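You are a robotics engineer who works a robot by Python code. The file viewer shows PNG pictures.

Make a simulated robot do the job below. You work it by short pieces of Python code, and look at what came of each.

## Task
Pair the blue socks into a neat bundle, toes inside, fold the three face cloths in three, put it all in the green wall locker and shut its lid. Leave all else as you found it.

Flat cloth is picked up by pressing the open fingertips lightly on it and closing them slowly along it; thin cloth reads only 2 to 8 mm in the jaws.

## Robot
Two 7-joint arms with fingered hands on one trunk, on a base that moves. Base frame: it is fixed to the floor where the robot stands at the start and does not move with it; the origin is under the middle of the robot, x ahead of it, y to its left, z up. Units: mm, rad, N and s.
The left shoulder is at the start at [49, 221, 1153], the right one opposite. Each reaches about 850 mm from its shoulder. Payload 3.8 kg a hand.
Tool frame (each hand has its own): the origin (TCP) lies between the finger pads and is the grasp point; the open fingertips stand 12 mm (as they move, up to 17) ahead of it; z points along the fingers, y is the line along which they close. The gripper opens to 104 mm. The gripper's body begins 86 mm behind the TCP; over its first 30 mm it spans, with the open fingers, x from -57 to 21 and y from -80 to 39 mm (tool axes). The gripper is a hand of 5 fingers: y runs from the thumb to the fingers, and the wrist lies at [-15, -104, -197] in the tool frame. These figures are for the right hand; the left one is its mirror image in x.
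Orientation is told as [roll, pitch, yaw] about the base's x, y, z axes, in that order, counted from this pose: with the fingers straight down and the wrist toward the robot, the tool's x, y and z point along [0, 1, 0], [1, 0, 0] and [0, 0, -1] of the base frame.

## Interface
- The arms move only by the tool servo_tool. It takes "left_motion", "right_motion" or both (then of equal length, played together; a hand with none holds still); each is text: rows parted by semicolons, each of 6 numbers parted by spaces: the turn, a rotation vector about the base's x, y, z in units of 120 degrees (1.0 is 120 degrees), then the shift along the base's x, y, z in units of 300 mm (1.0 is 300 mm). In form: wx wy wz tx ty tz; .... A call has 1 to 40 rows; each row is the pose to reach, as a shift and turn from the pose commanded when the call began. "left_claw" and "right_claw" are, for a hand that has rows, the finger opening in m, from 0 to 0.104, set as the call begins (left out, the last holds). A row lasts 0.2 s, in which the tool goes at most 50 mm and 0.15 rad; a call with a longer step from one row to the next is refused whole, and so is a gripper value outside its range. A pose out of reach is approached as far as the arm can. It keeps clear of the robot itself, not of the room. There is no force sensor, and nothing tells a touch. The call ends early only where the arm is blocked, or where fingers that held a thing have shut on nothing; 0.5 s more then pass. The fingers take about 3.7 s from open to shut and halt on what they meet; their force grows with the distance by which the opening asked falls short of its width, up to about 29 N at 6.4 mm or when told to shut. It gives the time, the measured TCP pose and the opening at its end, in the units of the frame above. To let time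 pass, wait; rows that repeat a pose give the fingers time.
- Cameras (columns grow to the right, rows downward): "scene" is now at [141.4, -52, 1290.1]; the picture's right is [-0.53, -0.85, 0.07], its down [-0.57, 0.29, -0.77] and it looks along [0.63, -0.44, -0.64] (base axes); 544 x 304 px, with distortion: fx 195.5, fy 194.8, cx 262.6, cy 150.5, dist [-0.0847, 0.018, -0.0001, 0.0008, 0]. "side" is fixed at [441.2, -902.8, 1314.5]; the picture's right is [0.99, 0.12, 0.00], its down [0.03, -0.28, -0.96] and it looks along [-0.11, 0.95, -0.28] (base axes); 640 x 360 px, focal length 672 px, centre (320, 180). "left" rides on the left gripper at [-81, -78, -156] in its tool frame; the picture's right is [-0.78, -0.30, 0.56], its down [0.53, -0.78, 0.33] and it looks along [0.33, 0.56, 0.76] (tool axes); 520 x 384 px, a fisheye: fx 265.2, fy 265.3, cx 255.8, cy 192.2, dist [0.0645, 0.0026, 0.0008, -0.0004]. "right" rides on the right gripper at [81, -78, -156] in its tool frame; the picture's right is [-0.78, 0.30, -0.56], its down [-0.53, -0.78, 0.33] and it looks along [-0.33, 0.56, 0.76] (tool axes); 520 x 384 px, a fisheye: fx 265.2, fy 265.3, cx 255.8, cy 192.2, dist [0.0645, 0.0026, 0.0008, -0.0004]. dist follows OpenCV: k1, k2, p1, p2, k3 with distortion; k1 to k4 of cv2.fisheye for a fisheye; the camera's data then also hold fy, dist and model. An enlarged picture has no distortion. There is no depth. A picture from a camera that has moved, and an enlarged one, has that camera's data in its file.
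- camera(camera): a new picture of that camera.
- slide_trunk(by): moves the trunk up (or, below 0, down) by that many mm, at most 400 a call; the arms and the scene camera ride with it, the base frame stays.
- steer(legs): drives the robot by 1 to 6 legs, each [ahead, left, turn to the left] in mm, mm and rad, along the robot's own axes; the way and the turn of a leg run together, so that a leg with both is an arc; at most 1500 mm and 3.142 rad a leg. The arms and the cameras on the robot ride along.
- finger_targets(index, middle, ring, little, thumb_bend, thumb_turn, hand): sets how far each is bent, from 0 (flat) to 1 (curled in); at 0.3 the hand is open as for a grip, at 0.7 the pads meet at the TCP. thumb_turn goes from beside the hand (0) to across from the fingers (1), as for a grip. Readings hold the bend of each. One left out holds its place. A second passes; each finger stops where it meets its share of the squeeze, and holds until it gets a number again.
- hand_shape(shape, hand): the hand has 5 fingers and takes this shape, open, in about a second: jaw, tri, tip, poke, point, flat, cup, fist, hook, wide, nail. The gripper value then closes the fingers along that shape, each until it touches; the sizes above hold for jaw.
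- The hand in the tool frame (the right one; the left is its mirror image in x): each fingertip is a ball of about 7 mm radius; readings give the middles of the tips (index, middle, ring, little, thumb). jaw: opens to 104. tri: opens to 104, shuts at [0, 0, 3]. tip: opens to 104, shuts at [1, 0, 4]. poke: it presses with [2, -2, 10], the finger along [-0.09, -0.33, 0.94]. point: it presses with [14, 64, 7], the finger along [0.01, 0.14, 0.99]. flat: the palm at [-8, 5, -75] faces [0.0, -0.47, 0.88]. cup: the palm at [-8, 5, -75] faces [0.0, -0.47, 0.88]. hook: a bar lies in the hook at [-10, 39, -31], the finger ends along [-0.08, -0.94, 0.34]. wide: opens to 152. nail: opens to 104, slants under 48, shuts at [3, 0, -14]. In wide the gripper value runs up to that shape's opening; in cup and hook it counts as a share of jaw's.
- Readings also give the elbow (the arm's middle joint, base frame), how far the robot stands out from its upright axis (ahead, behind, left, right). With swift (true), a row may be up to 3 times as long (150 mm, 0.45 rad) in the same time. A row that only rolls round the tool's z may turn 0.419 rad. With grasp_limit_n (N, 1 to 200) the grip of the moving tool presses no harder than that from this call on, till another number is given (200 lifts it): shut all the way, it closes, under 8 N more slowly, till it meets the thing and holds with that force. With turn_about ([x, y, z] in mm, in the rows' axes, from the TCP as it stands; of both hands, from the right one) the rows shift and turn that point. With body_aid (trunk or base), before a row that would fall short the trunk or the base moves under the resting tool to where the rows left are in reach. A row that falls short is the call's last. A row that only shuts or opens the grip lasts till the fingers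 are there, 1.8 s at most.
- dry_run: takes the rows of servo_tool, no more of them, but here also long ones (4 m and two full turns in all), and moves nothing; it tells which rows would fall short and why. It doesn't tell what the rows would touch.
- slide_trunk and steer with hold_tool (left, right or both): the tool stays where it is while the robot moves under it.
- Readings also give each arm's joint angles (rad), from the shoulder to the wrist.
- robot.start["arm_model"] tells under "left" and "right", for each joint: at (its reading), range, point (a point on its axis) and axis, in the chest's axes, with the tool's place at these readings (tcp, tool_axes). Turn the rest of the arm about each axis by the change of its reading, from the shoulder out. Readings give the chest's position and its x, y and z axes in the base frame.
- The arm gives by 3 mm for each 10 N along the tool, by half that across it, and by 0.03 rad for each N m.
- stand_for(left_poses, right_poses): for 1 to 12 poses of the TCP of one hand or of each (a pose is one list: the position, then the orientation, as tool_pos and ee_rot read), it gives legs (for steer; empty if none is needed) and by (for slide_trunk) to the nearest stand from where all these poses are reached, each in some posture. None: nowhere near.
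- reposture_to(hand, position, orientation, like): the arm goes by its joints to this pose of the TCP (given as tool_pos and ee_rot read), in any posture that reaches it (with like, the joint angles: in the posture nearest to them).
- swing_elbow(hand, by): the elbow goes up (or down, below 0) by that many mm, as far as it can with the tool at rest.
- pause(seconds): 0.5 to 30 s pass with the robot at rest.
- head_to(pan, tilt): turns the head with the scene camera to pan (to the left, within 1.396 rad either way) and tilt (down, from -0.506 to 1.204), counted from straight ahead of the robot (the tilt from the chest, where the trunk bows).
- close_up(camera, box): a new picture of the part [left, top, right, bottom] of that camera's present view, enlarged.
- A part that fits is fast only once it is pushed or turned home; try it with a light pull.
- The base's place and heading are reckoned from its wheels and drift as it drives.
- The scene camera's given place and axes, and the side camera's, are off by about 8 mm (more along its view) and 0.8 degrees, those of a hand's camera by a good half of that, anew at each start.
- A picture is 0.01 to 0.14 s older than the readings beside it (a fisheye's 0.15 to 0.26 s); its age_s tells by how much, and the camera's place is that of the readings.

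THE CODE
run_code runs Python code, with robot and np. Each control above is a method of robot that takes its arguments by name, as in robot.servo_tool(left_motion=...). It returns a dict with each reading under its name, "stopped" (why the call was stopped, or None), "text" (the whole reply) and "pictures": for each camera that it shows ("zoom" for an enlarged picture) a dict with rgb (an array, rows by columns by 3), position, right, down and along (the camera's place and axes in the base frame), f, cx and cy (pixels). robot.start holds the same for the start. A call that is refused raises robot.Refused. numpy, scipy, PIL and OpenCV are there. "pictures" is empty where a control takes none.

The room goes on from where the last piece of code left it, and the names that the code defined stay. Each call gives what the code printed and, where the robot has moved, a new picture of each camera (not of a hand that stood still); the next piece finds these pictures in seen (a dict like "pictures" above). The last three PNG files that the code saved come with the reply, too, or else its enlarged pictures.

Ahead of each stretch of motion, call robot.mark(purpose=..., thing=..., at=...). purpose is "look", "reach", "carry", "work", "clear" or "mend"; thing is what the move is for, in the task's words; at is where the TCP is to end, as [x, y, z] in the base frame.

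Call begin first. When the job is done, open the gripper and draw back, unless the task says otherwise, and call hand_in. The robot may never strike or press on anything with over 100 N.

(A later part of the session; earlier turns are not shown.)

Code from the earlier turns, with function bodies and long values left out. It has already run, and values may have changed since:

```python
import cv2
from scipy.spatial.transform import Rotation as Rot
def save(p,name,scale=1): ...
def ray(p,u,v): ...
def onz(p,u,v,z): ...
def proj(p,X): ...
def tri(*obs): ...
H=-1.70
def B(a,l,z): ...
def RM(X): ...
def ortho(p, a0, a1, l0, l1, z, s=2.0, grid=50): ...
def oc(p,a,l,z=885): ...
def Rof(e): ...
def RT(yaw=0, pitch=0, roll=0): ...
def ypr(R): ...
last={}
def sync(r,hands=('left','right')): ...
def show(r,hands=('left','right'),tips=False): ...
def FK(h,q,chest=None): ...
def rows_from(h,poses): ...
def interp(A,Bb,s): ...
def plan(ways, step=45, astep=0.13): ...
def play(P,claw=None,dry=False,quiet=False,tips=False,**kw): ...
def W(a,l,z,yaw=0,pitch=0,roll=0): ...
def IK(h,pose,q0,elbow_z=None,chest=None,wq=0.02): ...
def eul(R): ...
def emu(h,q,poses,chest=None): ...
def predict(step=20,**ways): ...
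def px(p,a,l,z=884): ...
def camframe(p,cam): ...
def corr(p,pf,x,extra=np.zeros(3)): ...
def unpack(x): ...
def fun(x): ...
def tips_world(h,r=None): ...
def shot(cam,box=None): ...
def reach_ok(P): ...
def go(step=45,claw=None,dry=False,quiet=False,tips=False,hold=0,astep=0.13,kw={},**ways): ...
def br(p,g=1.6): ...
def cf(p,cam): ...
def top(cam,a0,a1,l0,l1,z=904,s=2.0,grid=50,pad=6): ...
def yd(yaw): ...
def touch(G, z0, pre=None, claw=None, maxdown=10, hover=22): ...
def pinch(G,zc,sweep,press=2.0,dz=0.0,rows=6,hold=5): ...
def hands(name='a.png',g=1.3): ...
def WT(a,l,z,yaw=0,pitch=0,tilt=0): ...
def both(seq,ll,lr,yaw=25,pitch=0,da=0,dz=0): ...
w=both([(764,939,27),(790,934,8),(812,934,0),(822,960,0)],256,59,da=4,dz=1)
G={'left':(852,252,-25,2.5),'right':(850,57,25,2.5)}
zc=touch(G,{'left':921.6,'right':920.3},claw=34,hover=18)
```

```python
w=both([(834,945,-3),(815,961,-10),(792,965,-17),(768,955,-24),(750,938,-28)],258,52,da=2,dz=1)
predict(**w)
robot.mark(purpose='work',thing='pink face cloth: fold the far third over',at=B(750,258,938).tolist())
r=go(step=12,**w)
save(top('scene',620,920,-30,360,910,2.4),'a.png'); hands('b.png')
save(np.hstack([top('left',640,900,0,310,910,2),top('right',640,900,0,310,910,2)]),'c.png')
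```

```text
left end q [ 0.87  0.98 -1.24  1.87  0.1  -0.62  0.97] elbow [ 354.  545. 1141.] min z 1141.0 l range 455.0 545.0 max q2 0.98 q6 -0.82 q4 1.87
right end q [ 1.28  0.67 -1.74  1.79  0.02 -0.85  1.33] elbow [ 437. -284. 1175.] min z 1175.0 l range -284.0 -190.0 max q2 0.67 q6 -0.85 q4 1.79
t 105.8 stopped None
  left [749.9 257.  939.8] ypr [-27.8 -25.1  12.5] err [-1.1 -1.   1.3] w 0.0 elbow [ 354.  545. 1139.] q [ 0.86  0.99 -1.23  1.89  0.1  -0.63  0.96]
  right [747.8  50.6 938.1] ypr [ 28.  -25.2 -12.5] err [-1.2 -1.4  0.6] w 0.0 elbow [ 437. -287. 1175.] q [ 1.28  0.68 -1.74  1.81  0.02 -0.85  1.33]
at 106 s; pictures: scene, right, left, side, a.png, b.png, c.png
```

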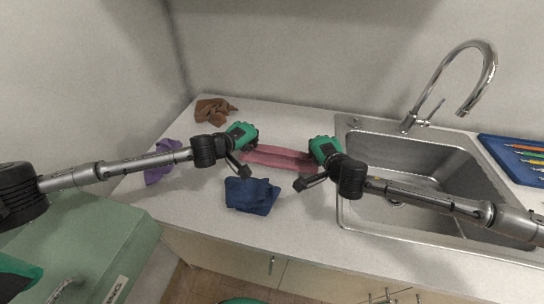

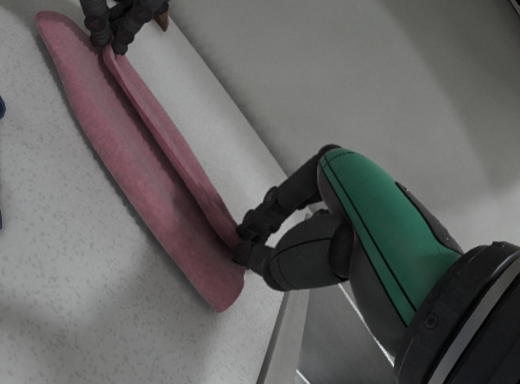

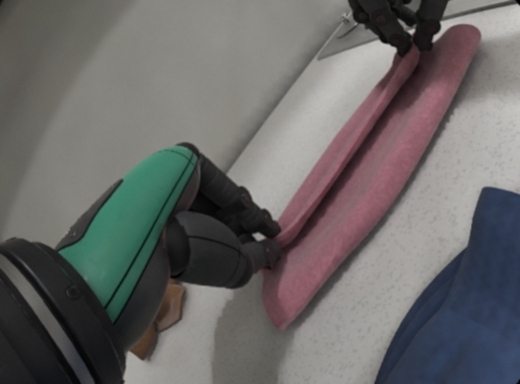

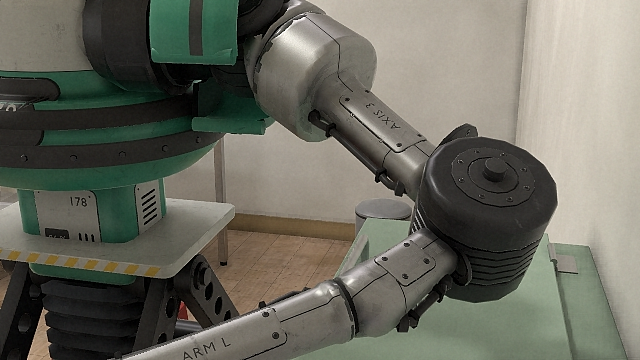

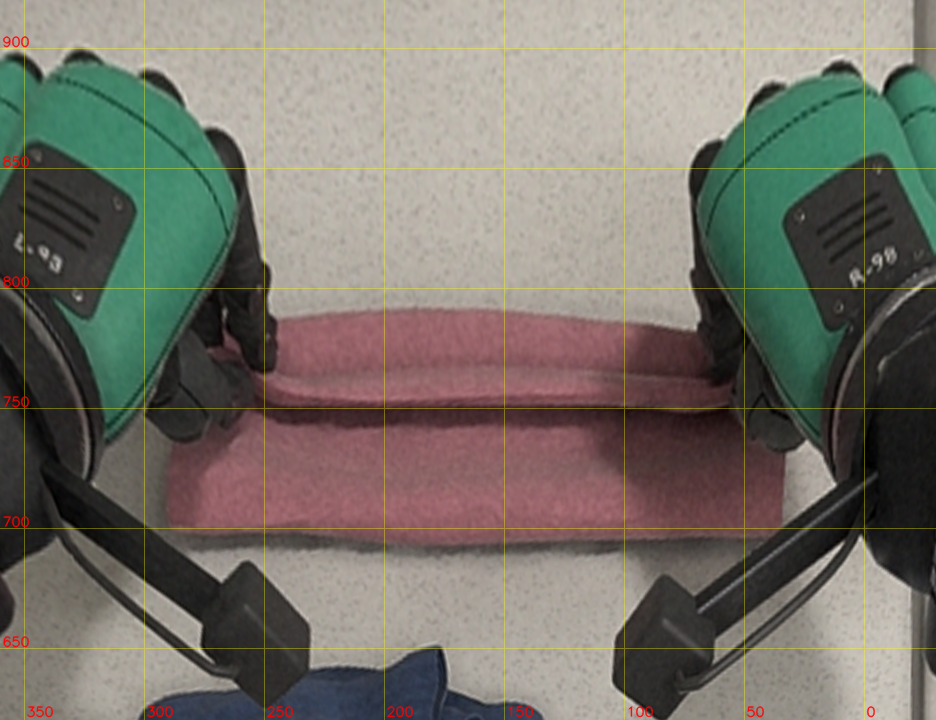

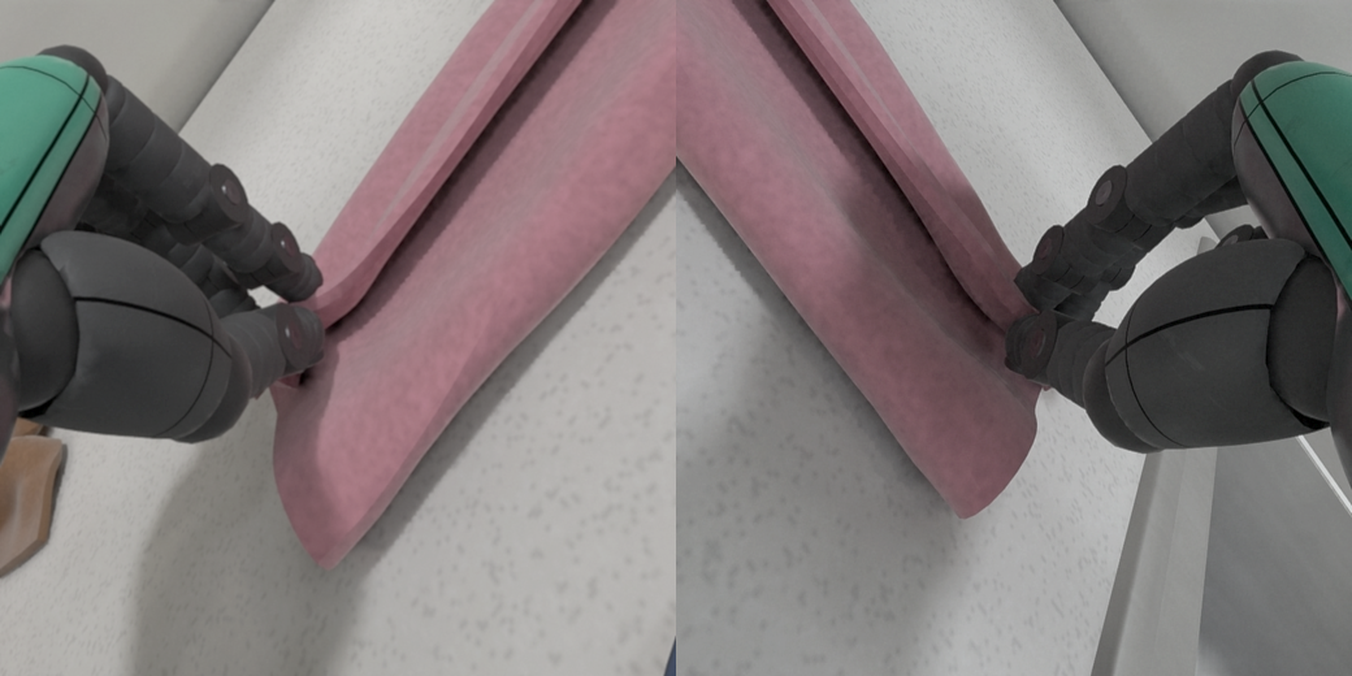

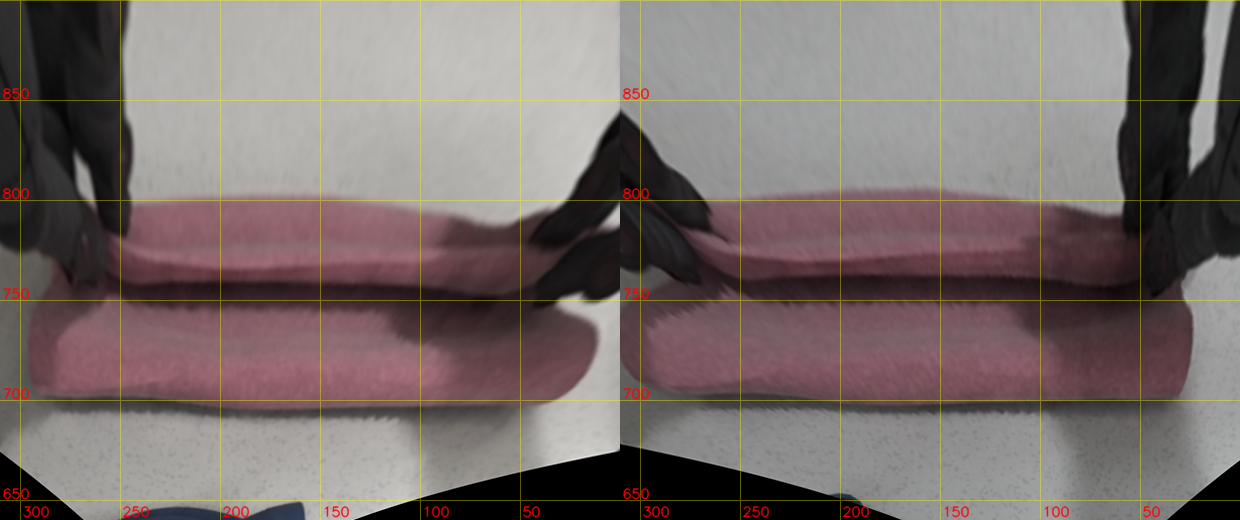

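```python
w=both([(743,939,-28)],258,52,da=2,dz=1)
r=go(step=4,quiet=True,**w)
w=both([(733,946,-15),(712,946,-3),(700,950,0),(705,990,0)],259,51,da=2,dz=1)
predict(**w)
robot.mark(purpose='clear',thing='pink face cloth',at=B(705,259,990).tolist())
r=go(step=[4,7,7,16],claw=34,**w)
save(top('scene',620,920,-30,360,912,2.4),'a.png'); hands('b.png')
save(np.hstack([top('left',640,900,0,310,912,2),top('right',640,900,0,310,912,2)]),'c.png')
```

```text
left end q [ 1.22  1.   -1.31  1.89  1.04 -0.99  0.52] elbow [ 383.  548. 1196.] min z 1155.0 l range 545.0 549.0 max q2 1.01 q6 -0.99 q4 1.91
right end q [ 1.58  0.68 -1.73  1.81  1.   -0.93  0.9 ] elbow [ 451. -286. 1246.] min z 1189.0 l range -287.0 -281.0 max q2 0.68 q6 -0.93 q4 1.83
t 109.5 stopped None
  left [704.8 257.8 991.6] ypr [-24.9  -0.2   0. ] err [-1.2 -1.2  1.1] w 35.1 elbow [ 382.  549. 1198.] q [ 1.23  1.01 -1.32  1.9   1.04 -0.98  0.54]
  right [702.8  49.2 991.2] ypr [24.8 -0.2 -0.1] err [-1.2 -1.8  1.7] w 34.8 elbow [ 451. -288. 1251.] q [ 1.6   0.68 -1.76  1.82  1.   -0.93  0.92]
at 109 s; pictures: scene, right, left, side, a.png, b.png, c.png
```

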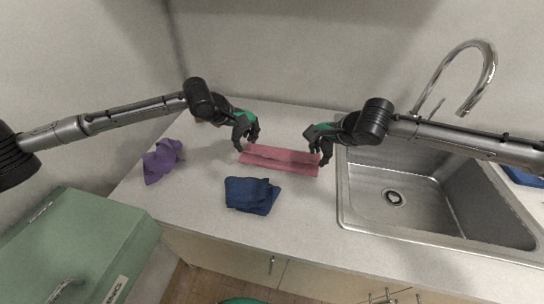

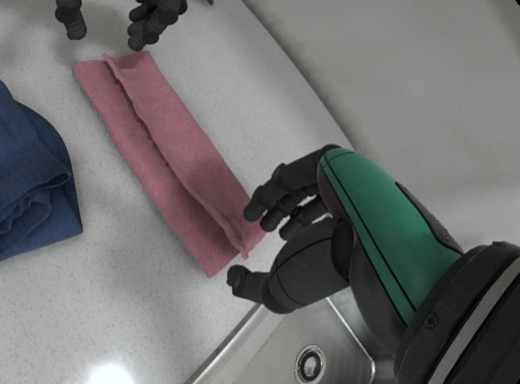

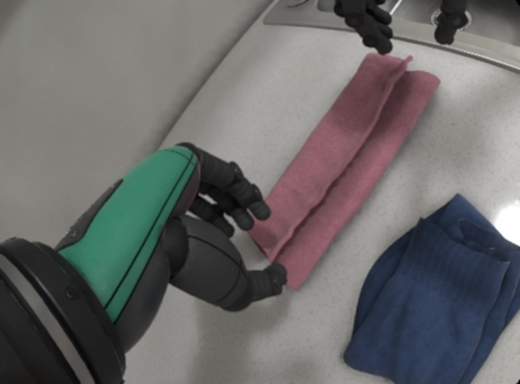

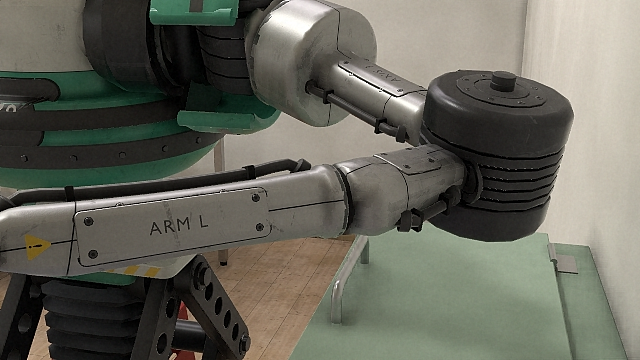

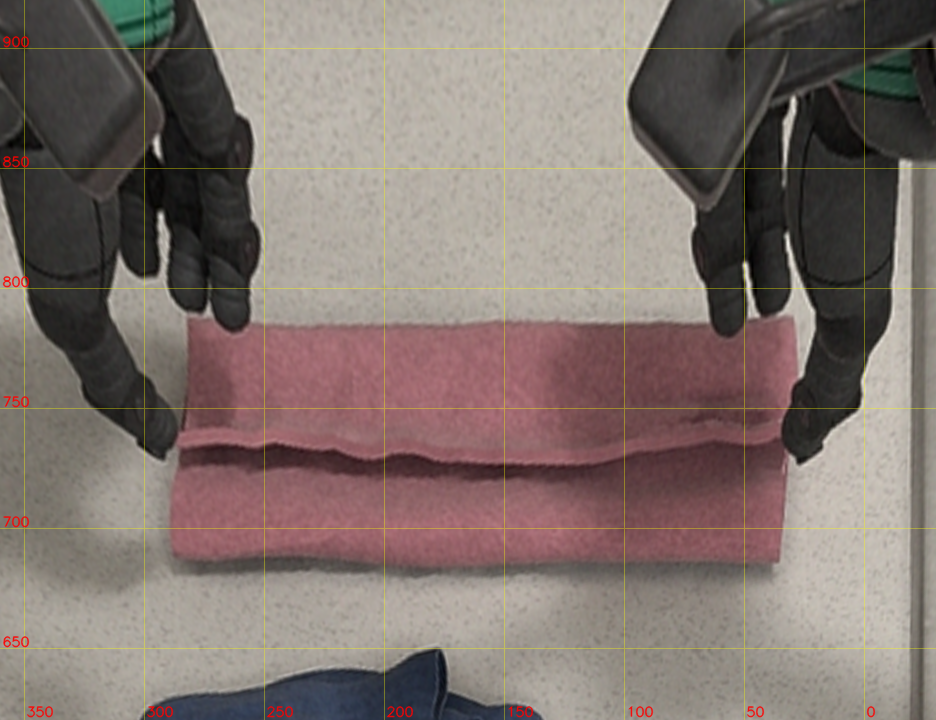

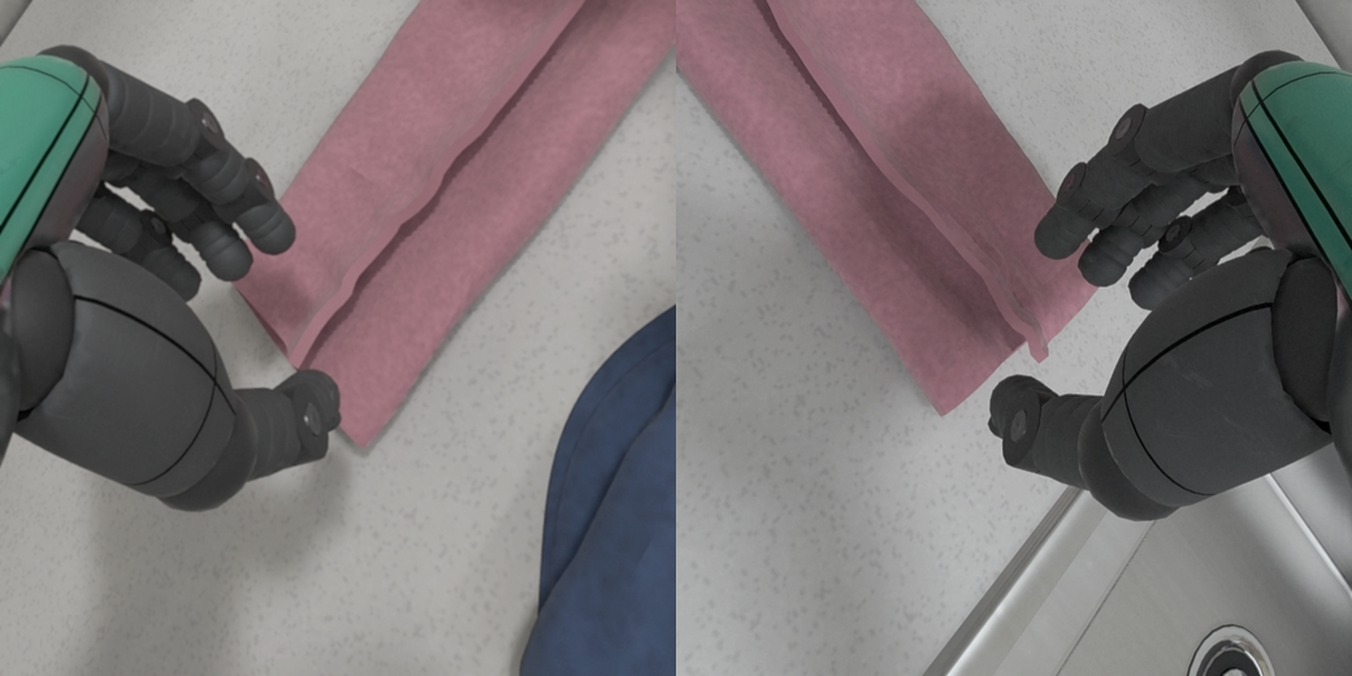

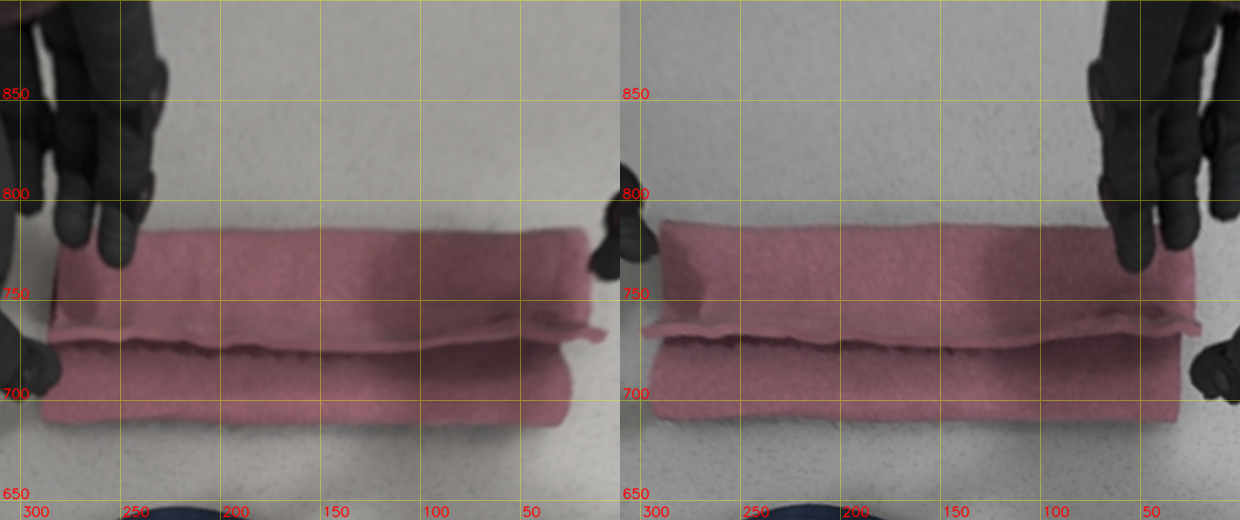

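```python
def chest_at(a,l,yaw,z=1260,pitch=0.043,off=-14):
    h=H+np.radians(yaw); C=Rot.from_euler('z',h).as_matrix()@Rot.from_euler('y',pitch).as_matrix()
    return (B(a,l,z)+off*np.array([np.cos(h),np.sin(h),0]),C)
def sim(h,q,ways,chest,start=None,step=25):
    P=[]; cur=start or FK(h,q,chest)[:2]
    for w in ways:
        k=max(1,int(np.ceil(max(np.linalg.norm(w[0]-cur[0])/step,Rot.from_matrix(w[1]@cur[1].T).magnitude()/0.1))))
        P=[interp(cur,w,(j+1)/k) for j in range(k)]; cur=w
        o=emu(h,q,P,chest); q=o[-1][0]; print('  ',h,RM(w[0]).round(),ypr(w[1]),'q',q.round(2),'elbow',o[-1][1].round())
    return q
HL,HZ=637,998
def arc(rad,ang): return HL-rad*np.cos(np.radians(ang)), HZ+rad*np.sin(np.radians(ang))
ch=chest_at(110,-20,90)
sim('right',last['right_joint angles'],[W(260,430,1100,90,-25),W(250,428,1026,90,-25)]+[W(250,*arc(211,8+t),90,-25+t*0.3) for t in(15,30,40)],ch)
sim('left',last['left_joint angles'],[W(0,400,1100,80,-30),W(40,380,1060,80,-70),W(60,470,1080,80,-70)]+[W(60,*arc(205,t-5),80,-60) for t in(45,70,92)],ch)
```

```text
right [ 260.  430. 1100.] [ 90. -25.   0.] q [ 1.67  1.16 -1.72  2.5   0.42 -1.33  1.53] elbow [ 587.  150. 1262.]
   right [ 250.  428. 1026.] [ 90. -25.   0.] q [ 1.51  1.08 -1.85  2.44  0.14 -1.33  1.67] elbow [ 575.  167. 1234.]
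   right [ 250.  443. 1080.] [ 90.  -20.5   0. ] q [ 1.65  1.08 -1.72  2.41  0.49 -1.32  1.52] elbow [ 575.  169. 1261.]
   right [ 250.  471. 1128.] [ 90. -16.   0.] q [ 1.76  1.02 -1.63  2.26  0.78 -1.31  1.36] elbow [ 565.  181. 1284.]
   right [ 250.  496. 1155.] [ 90. -13.   0.] q [ 1.81  0.96 -1.58  2.12  0.93 -1.31  1.25] elbow [ 554.  193. 1296.]
   left [   0.  400. 1100.] [ 80. -30.   0.] q [ 1.11  1.15 -1.27  2.61  0.21 -1.3   1.35] elbow [-366.  137. 1197.]
   left [  40.  380. 1060.] [ 80. -70.  -0.] q [ 0.72  0.95 -1.64  2.35 -1.28 -1.39  1.8 ] elbow [-331.  126. 1106.]
   left [  60.  470. 1080.] [ 80. -70.  -0.] q [ 0.86  0.82 -1.51  2.16 -1.06 -1.25  1.81] elbow [-305.  168. 1109.]
   left [  60.  480. 1130.] [ 80. -60.   0.] q [ 0.98  0.86 -1.39  2.31 -0.61 -1.22  1.57] elbow [-313.  182. 1137.]
   left [  60.  550. 1184.] [ 80. -60.   0.] q [ 1.14  0.79 -1.29  2.13 -0.39 -1.09  1.5 ] elbow [-298.  211. 1162.]
   left [  60.  626. 1203.] [ 80. -60.   0.] q [ 1.23  0.68 -1.26  1.84 -0.32 -0.92  1.49] elbow [-272.  237. 1175.]
at 109 s; pictures: none, as the robot has not moved
```

```python
def base():
    x,y,h=last['robot x, y, heading']; p=RM([x,y,0]); return p[0],p[1],np.degrees((h-H+np.pi)%(2*np.pi)-np.pi)
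def legs_to(stops,start=None):
    a,l,y=start or base(); out=[]
    for A,L,Y in stops:
        th=np.radians(Y-y); c,s=np.cos(np.radians(y)),np.sin(np.radians(y))
        d=np.array([c*(A-a)+s*(L-l),-s*(A-a)+c*(L-l)])
        if abs(th)>1e-4:
            Mx=np.array([[np.sin(th),-(1-np.cos(th))],[1-np.cos(th),np.sin(th)]])/th; d=np.linalg.solve(Mx,d)
        out.append([float(d[0]),float(d[1]),float(th)]); a,l,y=A,L,Y
    return out
def drive(stops,**kw):
    r=robot.steer(legs=legs_to(stops),**kw); sync(r); show(r); print('base',np.round(base(),1),r['stands out'])
    if r['stopped']: print(r['text'][:400])
    return r
print(base())
robot.mark(purpose='reach',thing='handle of the green wall locker',at=B(250,428,1026).tolist())
r=go(left=[W(680,250,1110,-10,-20)],right=[W(660,-10,1110,5,-20)],step=35,claw=44)
pk=shot('right'); pk2=shot('right',[0,150,220,384])
r=drive([(130,30,0),(105,-110,90)])
r=robot.head_to(pan=-0.15,tilt=0.6); last.update(r)
save(br(pk2),'a.png',1.5)
```

```text
(np.float64(184.96963010014892), np.float64(98.35210186169931), np.float64(-0.5156620156177605))
t 111.3 stopped None
  left [ 678.6  248.9 1111.1] ypr [ -9.8 -20.3  -0.1] err [-1.4 -1.1  1.1] w 43.7 elbow [ 351.  573. 1217.] q [ 1.24  1.15 -1.17  2.31  0.65 -1.15  1.09]
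  right [ 658.3  -11.3 1111.4] ypr [  5.2 -19.9   0.1] err [-1.7 -1.3  1.4] w 43.7 elbow [ 390. -354. 1274.] q [ 1.71  0.99 -1.66  2.34  0.62 -1.27  1.43]
t 116.4 stopped None
  left [ -46.1  380.1 1110.6] ypr [ 80.2 -20.2  -0.1] err [0. 0. 0.] w 43.7 elbow [-370.   52. 1217.] q [ 1.24  1.15 -1.17  2.31  0.65 -1.15  1.09]
  right [ 214.2  359.5 1111.1] ypr [ 94.8 -20.2   0. ] err [0. 0. 0.] w 43.7 elbow [ 556.   91. 1274.] q [ 1.71  0.98 -1.66  2.34  0.62 -1.29  1.44]
base [ 105.9 -113.1   89.5] [540.0, 360.0, 550.0, 510.0]
at 118 s; pictures: scene, right, left, side, a.png
```

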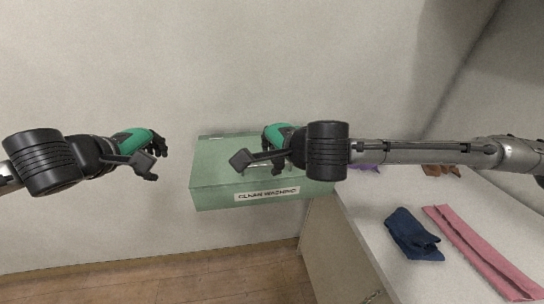

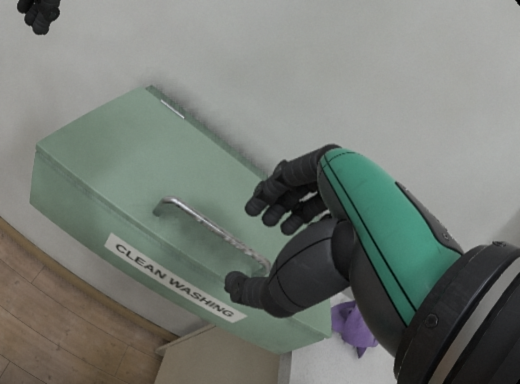

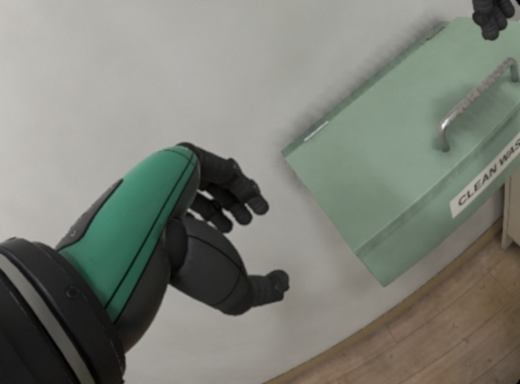

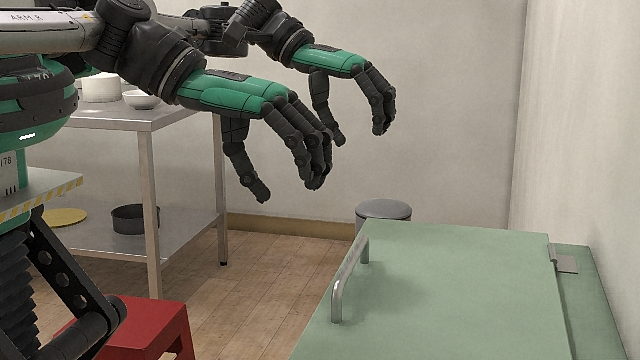

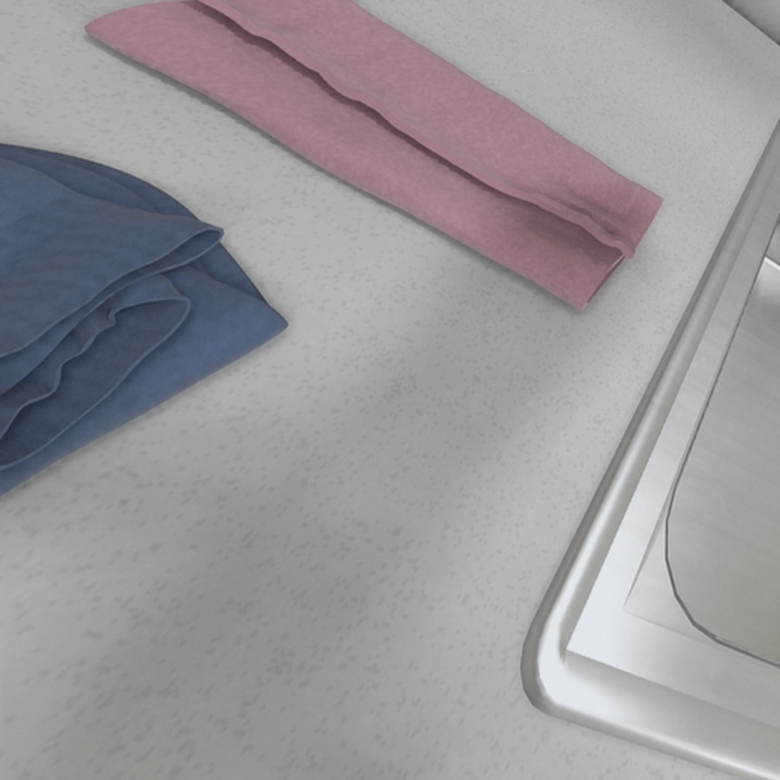

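```python
pl=shot('left',[270,20,520,300]); pr=shot('right',[20,70,300,340]); ps=shot('scene',[175,115,355,220])
save(pl,'a.png',1.8); save(pr,'b.png',1.8); save(ps,'c.png',2)
print(pl['rgb'].shape,pr['rgb'].shape,ps['rgb'].shape)
si=seen['side']
for z in(250,350,450): print('stool',RM(onz(si,186,303,z)).round(),RM(onz(si,130,330,z)).round())
print('table leg',RM(onz(si,224,265,0)).round(), 'bin',RM(onz(si,385,205,450)).round())
```

```text
(520, 520, 3) (520, 520, 3) (307, 544, 3)
stool [-1091.  -404.   250.] [-874. -497.  250.]
stool [-910. -314.  350.] [-714. -398.  350.]
stool [-728. -224.  450.] [-553. -300.  450.]
table leg [-1958.  -622.     0.] bin [-1718.   186.   450.]
at 118 s; pictures: a.png, b.png, c.png
```

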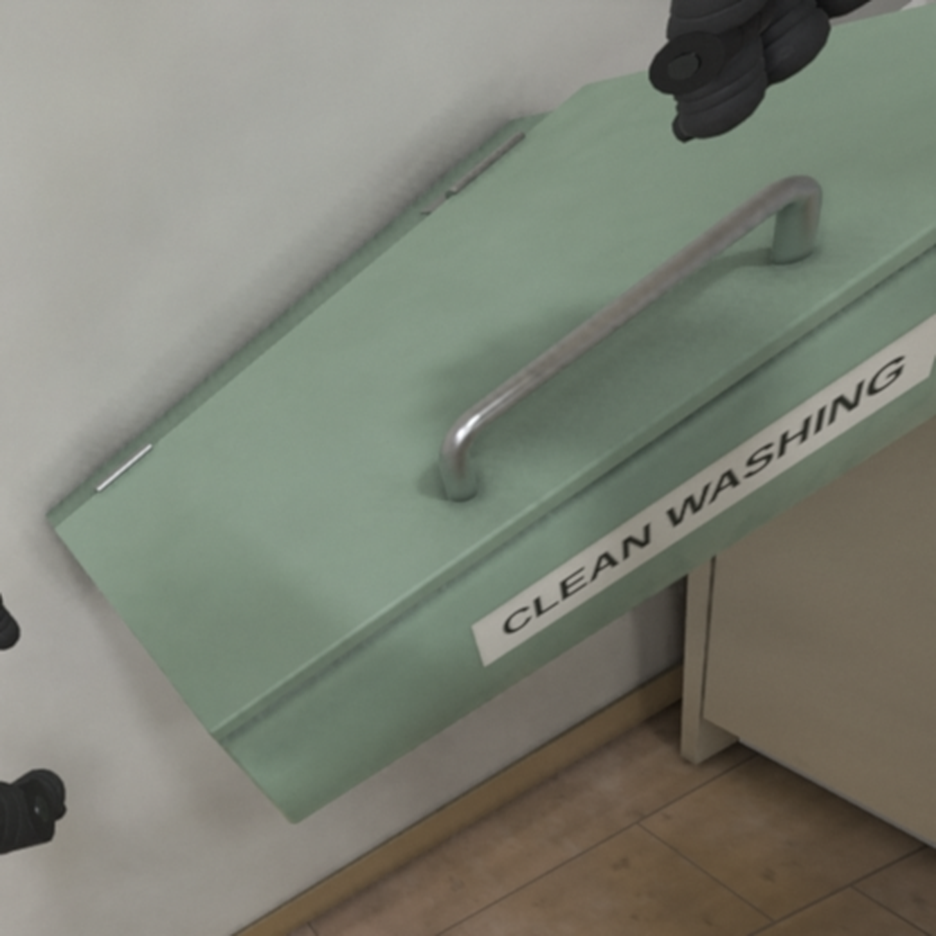

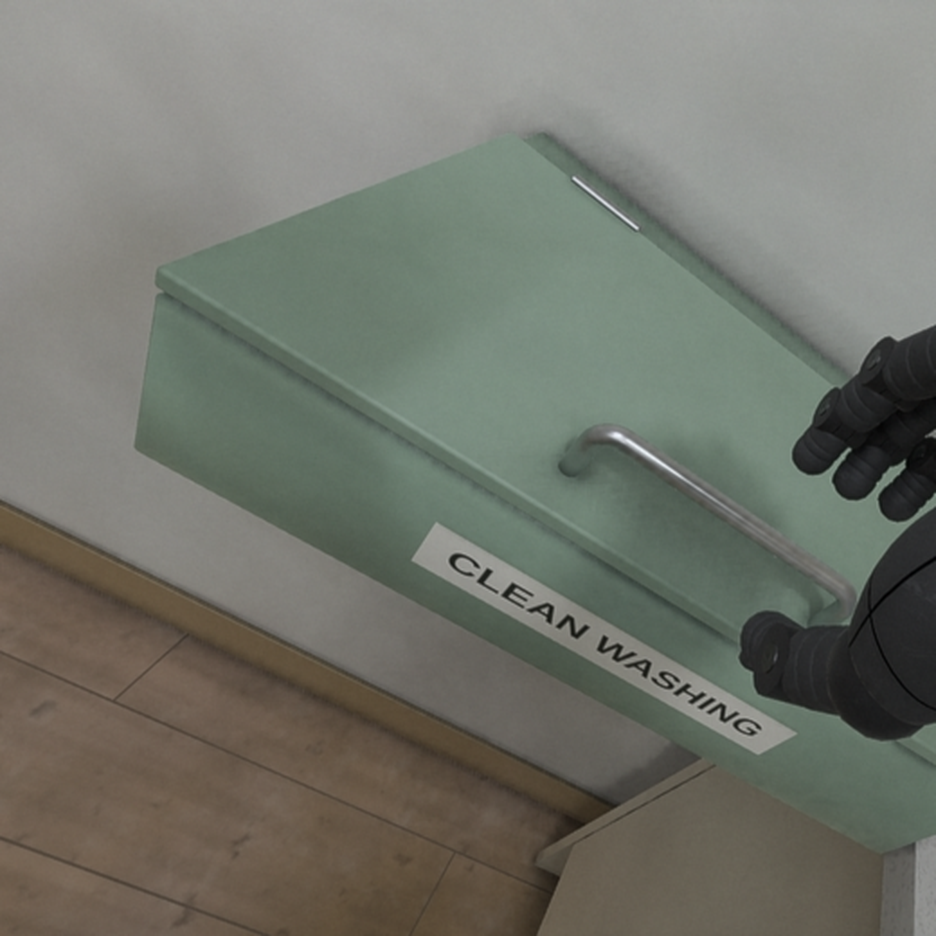

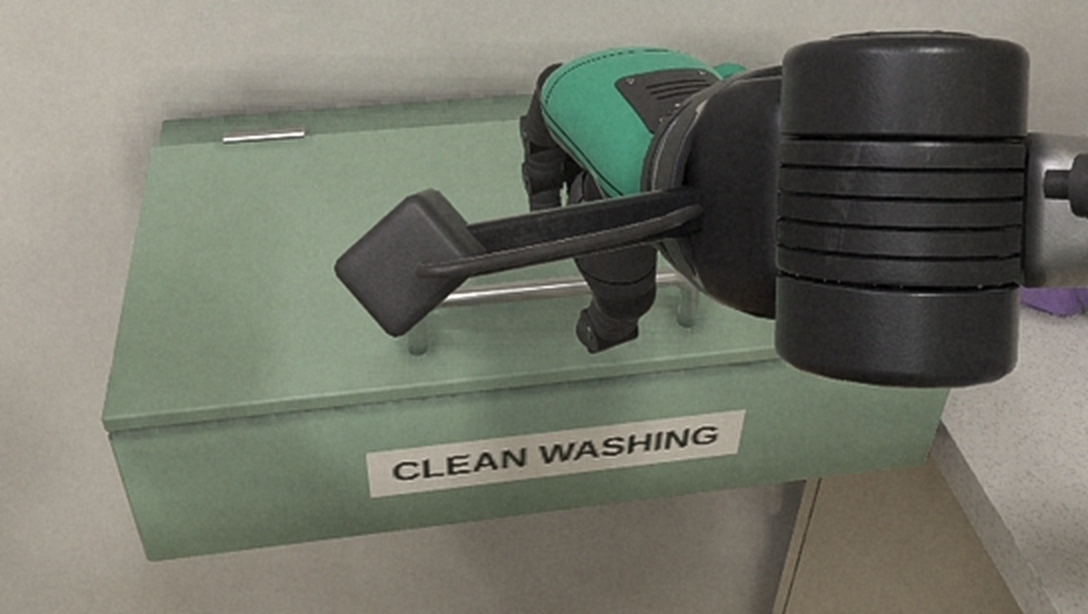

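```python
def T3(n,l=None,r=None,s=None):
    o=[(p,uv[0]/k,uv[1]/k) for p,uv,k in((pl,l,1.8),(pr,r,1.8),(ps,s,2)) if uv]
    X,e=tri(*o); print(n,RM(X).round(1),e); return RM(X)
T3('lid fl',(211,729),(157,270),(103,416))
T3('lid bl',(54,528),(513,133),(154,146))
T3('box bl',(46,516),(543,131),(162,121))
T3('box bottom fl',(293,823),(135,446),(148,561))
T3('hinge a',(97,490),(574,178),(224,140))
T3('hinge b',(151,446),(638,230),(305,134))
T3('foot l',(460,491),(571,468),(417,348))
T3('bend l',(460,433),(600,433))
T3('foot r',(794,252),None,(686,321))
T3('label tl',(473,628),(437,522),(367,453))
T3('label tr',None,(797,733),(744,410))
T3('bottom fr',None,(885,853),(929,468))
for z in(1025,1030,1035):
    print(z,[RM(onz(pl,u/1.8,v/1.8,z)).round().tolist() for u,v in((520,385),(740,220))],[RM(onz(pr,u/1.8,v/1.8,z)).round().tolist() for u,v in((650,458),(810,565))],[RM(onz(ps,u/2,v/2,z)).round().tolist() for u,v in((460,298),(660,282))])
print('lid br',RM(onz(pl,585/1.8,85/1.8,998)).round(), 'box br',RM(onz(pl,512/1.8,119/1.8,988)).round())
```

```text
lid fl [ -1.8 402.1 997.7] [1.5, 0.7, 1.7]
lid bl [ -3.1 640.8 993.2] [0.7, 0.7, 1.1]
box bl [ -3.5 688.1 981.9] [1.3, 1.3, 2.1]
box bottom fl [ -2.8 403.6 882.1] [1.1, 0.1, 1.2]
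hinge a [ 42.  638.2 996. ] [0.6, 1.2, 1.7]
hinge b [ 94.  635.1 997.2] [0.3, 1.1, 1.5]
foot l [150.2 428.4 996.8] [1.1, 1.7, 2.3]
bend l [ 152.   422.7 1032.5] [1.0, 1.0]
foot r [290.6 425.1 999.2] [0.7, 0.7]
label tl [119.3 401.7 950.1] [0.6, 1.3, 1.2]
label tr [319.2 395.6 958.5] [1.3, 1.3]
bottom fr [445.9 400.  885.5] [2.6, 2.6]
1025 [[186.0, 432.0, 1025.0], [276.0, 432.0, 1025.0]] [[176.0, 433.0, 1025.0], [268.0, 434.0, 1025.0]] [[171.0, 430.0, 1025.0], [275.0, 428.0, 1025.0]]
1030 [[182.0, 428.0, 1030.0], [270.0, 427.0, 1030.0]] [[175.0, 428.0, 1030.0], [265.0, 429.0, 1030.0]] [[171.0, 425.0, 1030.0], [273.0, 422.0, 1030.0]]
1035 [[178.0, 423.0, 1035.0], [263.0, 423.0, 1035.0]] [[174.0, 423.0, 1035.0], [262.0, 424.0, 1035.0]] [[170.0, 419.0, 1035.0], [271.0, 417.0, 1035.0]]
lid br [437. 628. 998.] box br [434. 675. 988.]
at 118 s; pictures: none, as the robot has not moved
```

```python
HL,HZ=637,996
def lidpt(th,r,n):  # r along the lid from the hinge, n out of its top face
    t=np.radians(th); return HL-r*np.cos(t)+n*np.sin(t), HZ+r*np.sin(t)+n*np.cos(t)
wr=[W(228,415,1075,90,-18),W(230,428,1028,90,-15)]
wl=[W(0,385,1125,86,-35),W(40,385,1150,88,-48)]
predict(left=wl,right=wr)
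r=go(left=wl,right=wr,step=[25,12])
save(br(shot('right',[150,140,350,340])),'a.png')
r=go(right=[wr[-1]],claw=0,hold=2,tips=True)
save(br(shot('right',[150,140,350,340])),'b.png')
```

```text
left end q [ 1.15  0.81 -1.33  2.35 -0.2  -1.47  1.42] elbow [-305.  115. 1166.] min z 1166.0 l range 59.0 115.0 max q2 1.12 q6 -1.47 q4 2.37
right end q [ 1.58  0.85 -1.74  2.01  0.56 -1.15  1.44] elbow [ 529.  120. 1248.] min z 1248.0 l range 96.0 120.0 max q2 0.96 q6 -1.27 q4 2.28
t 119.6 stopped None
  left [  41.1  384.9 1150.2] ypr [ 87.8 -47.8   0. ] err [ 1.1 -0.1  0.2] w 43.7 elbow [-305.  116. 1166.] q [ 1.15  0.81 -1.33  2.35 -0.19 -1.47  1.41]
  right [ 230.7  428.2 1027.8] ypr [ 90.  -15.1  -0.3] err [ 0.7  0.2 -0.2] w 43.7 elbow [ 530.  120. 1247.] q [ 1.58  0.85 -1.73  2.01  0.55 -1.15  1.44]
t 123.0 stopped None
  right [ 230.5  428.4 1027.6] ypr [ 90.5 -15.1  -0.5] err [ 0.5  0.4 -0.4] w 0.0 elbow [ 530.  120. 1247.] q [ 1.58  0.85 -1.73  2.01  0.55 -1.15  1.44]
    tips [[4.5, 4.6, 3.8], [-10.5, 1.4, 1.7], [-26.8, 3.2, -0.3], [-42.4, 10.9, -11.6], [-0.3, -3.7, 2.2]] [0.71, 0.72, 0.71, 0.7, 0.71, 1.0]
at 123 s; pictures: scene, right, left, side, a.png, b.png
```

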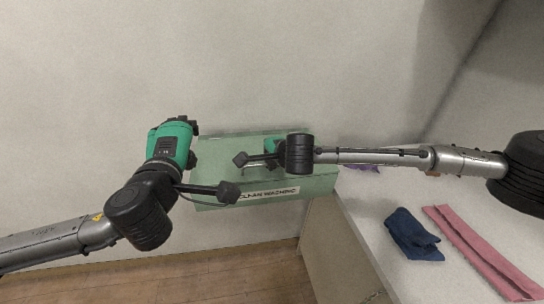

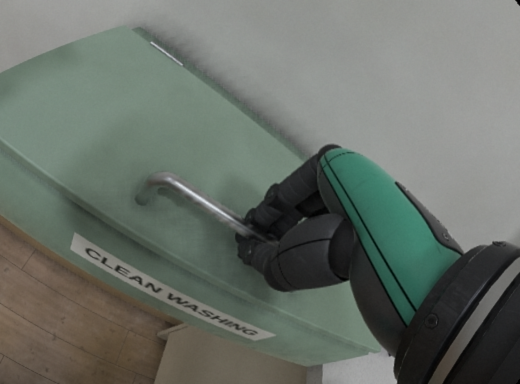

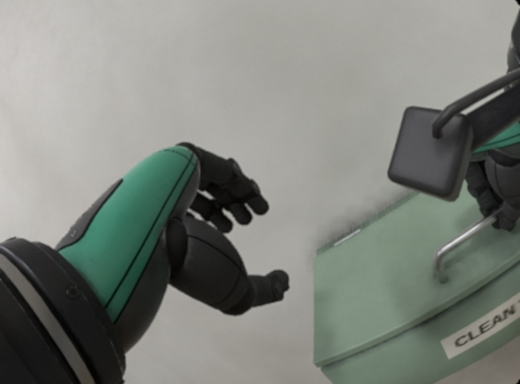

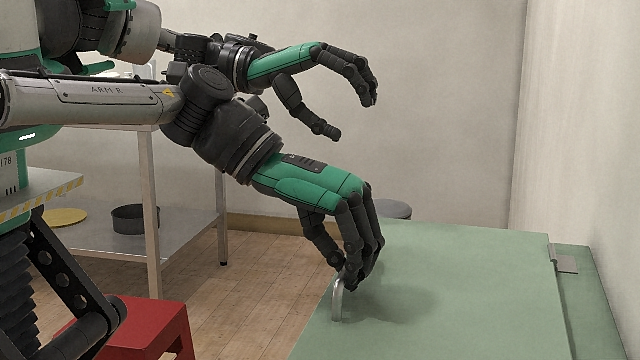

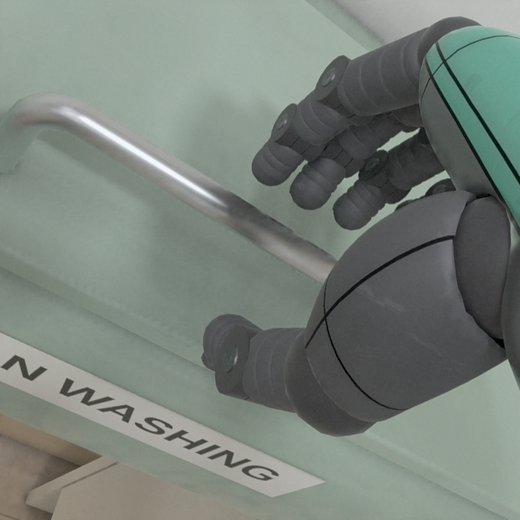

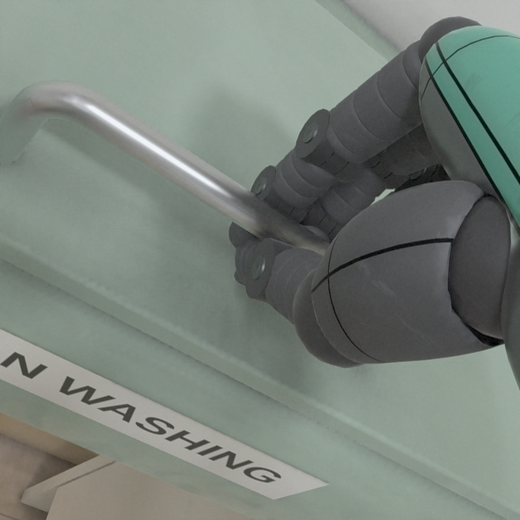

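```python
def hw(th,a=230): return W(a,*lidpt(th,209,32),90,-15+th*0.25)
robot.mark(purpose='work',thing='open the lid of the green wall locker',at=hw(45)[0].tolist())
r=go(right=[hw(t) for t in(1.5,3,5,8,12)],step=20,tips=True)
```

```text
t 124.4 stopped None
  right [ 230.3  439.4 1070.9] ypr [ 90.5 -11.7  -0.2] err [0.3 0.2 0.1] w 0.0 elbow [ 525.  124. 1265.] q [ 1.65  0.83 -1.66  1.95  0.76 -1.18  1.3 ]
    tips [[4.5, 4.6, 3.8], [-10.5, 1.4, 1.7], [-26.8, 3.2, -0.3], [-42.4, 10.9, -11.6], [-0.3, -3.7, 2.2]] [0.71, 0.72, 0.71, 0.7, 0.71, 1.0]
at 124 s; pictures: scene, right, side
```

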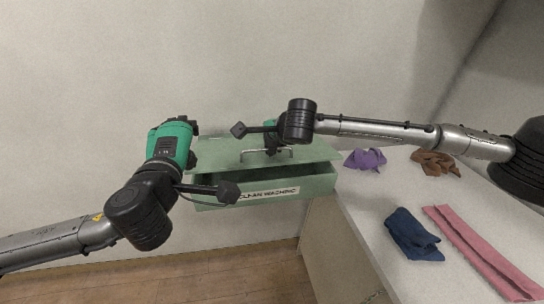

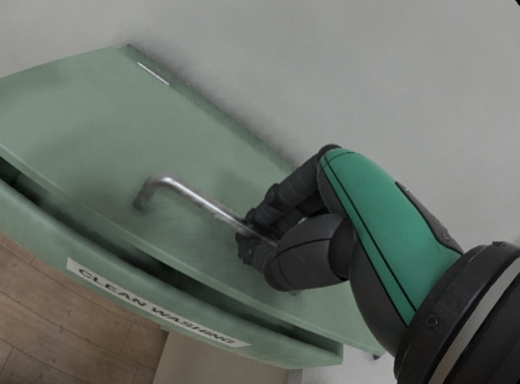

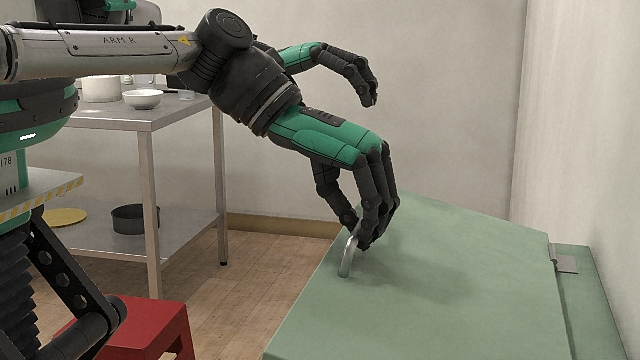

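```python
wr=[hw(t) for t in(20,28,36,44,50)]
predict(right=wr)
r=go(right=wr,step=32,tips=True)
pl=shot('left',[250,100,520,384]); pr=shot('right',[0,40,300,340]); ps=shot('scene',[175,75,355,220])
def overlay(p,th):
    im=p['rgb'].copy()
    for a in(-2,440):
        for rr,n in((235,1),(235,-9),(0,0)):
            u,v=proj(p,B(a,*lidpt(th,rr,n)))[0]; cv2.circle(im,(int(round(u)),int(round(v))),3,(255,0,0),1)
    return im
save(overlay(pl,50),'a.png',1.6); save(overlay(pr,50),'b.png',1.6); save(overlay(ps,50),'c.png',1.8)
```

```text
right end q [ 1.8   0.54 -1.53  1.34  1.2  -1.26  0.84] elbow [ 456.  168. 1310.] min z 1270.0 l range 128.0 168.0 max q2 0.82 q6 -1.26 q4 1.92
t 125.9 stopped None
  right [ 229.8  528.3 1174.2] ypr [90.1 -1.8  0.4] err [-0.2  1.1 -2.5] w 0.0 elbow [ 454.  167. 1309.] q [ 1.79  0.54 -1.52  1.33  1.2  -1.26  0.83]
    tips [[5.5, 4.6, 3.9], [-10.5, 1.4, 1.7], [-26.8, 3.2, -0.3], [-41.4, 12.4, -11.8], [0.2, -2.8, 0.7]] [0.7, 0.72, 0.71, 0.68, 0.73, 1.0]
at 126 s; pictures: scene, right, side, a.png, b.png, c.png
```

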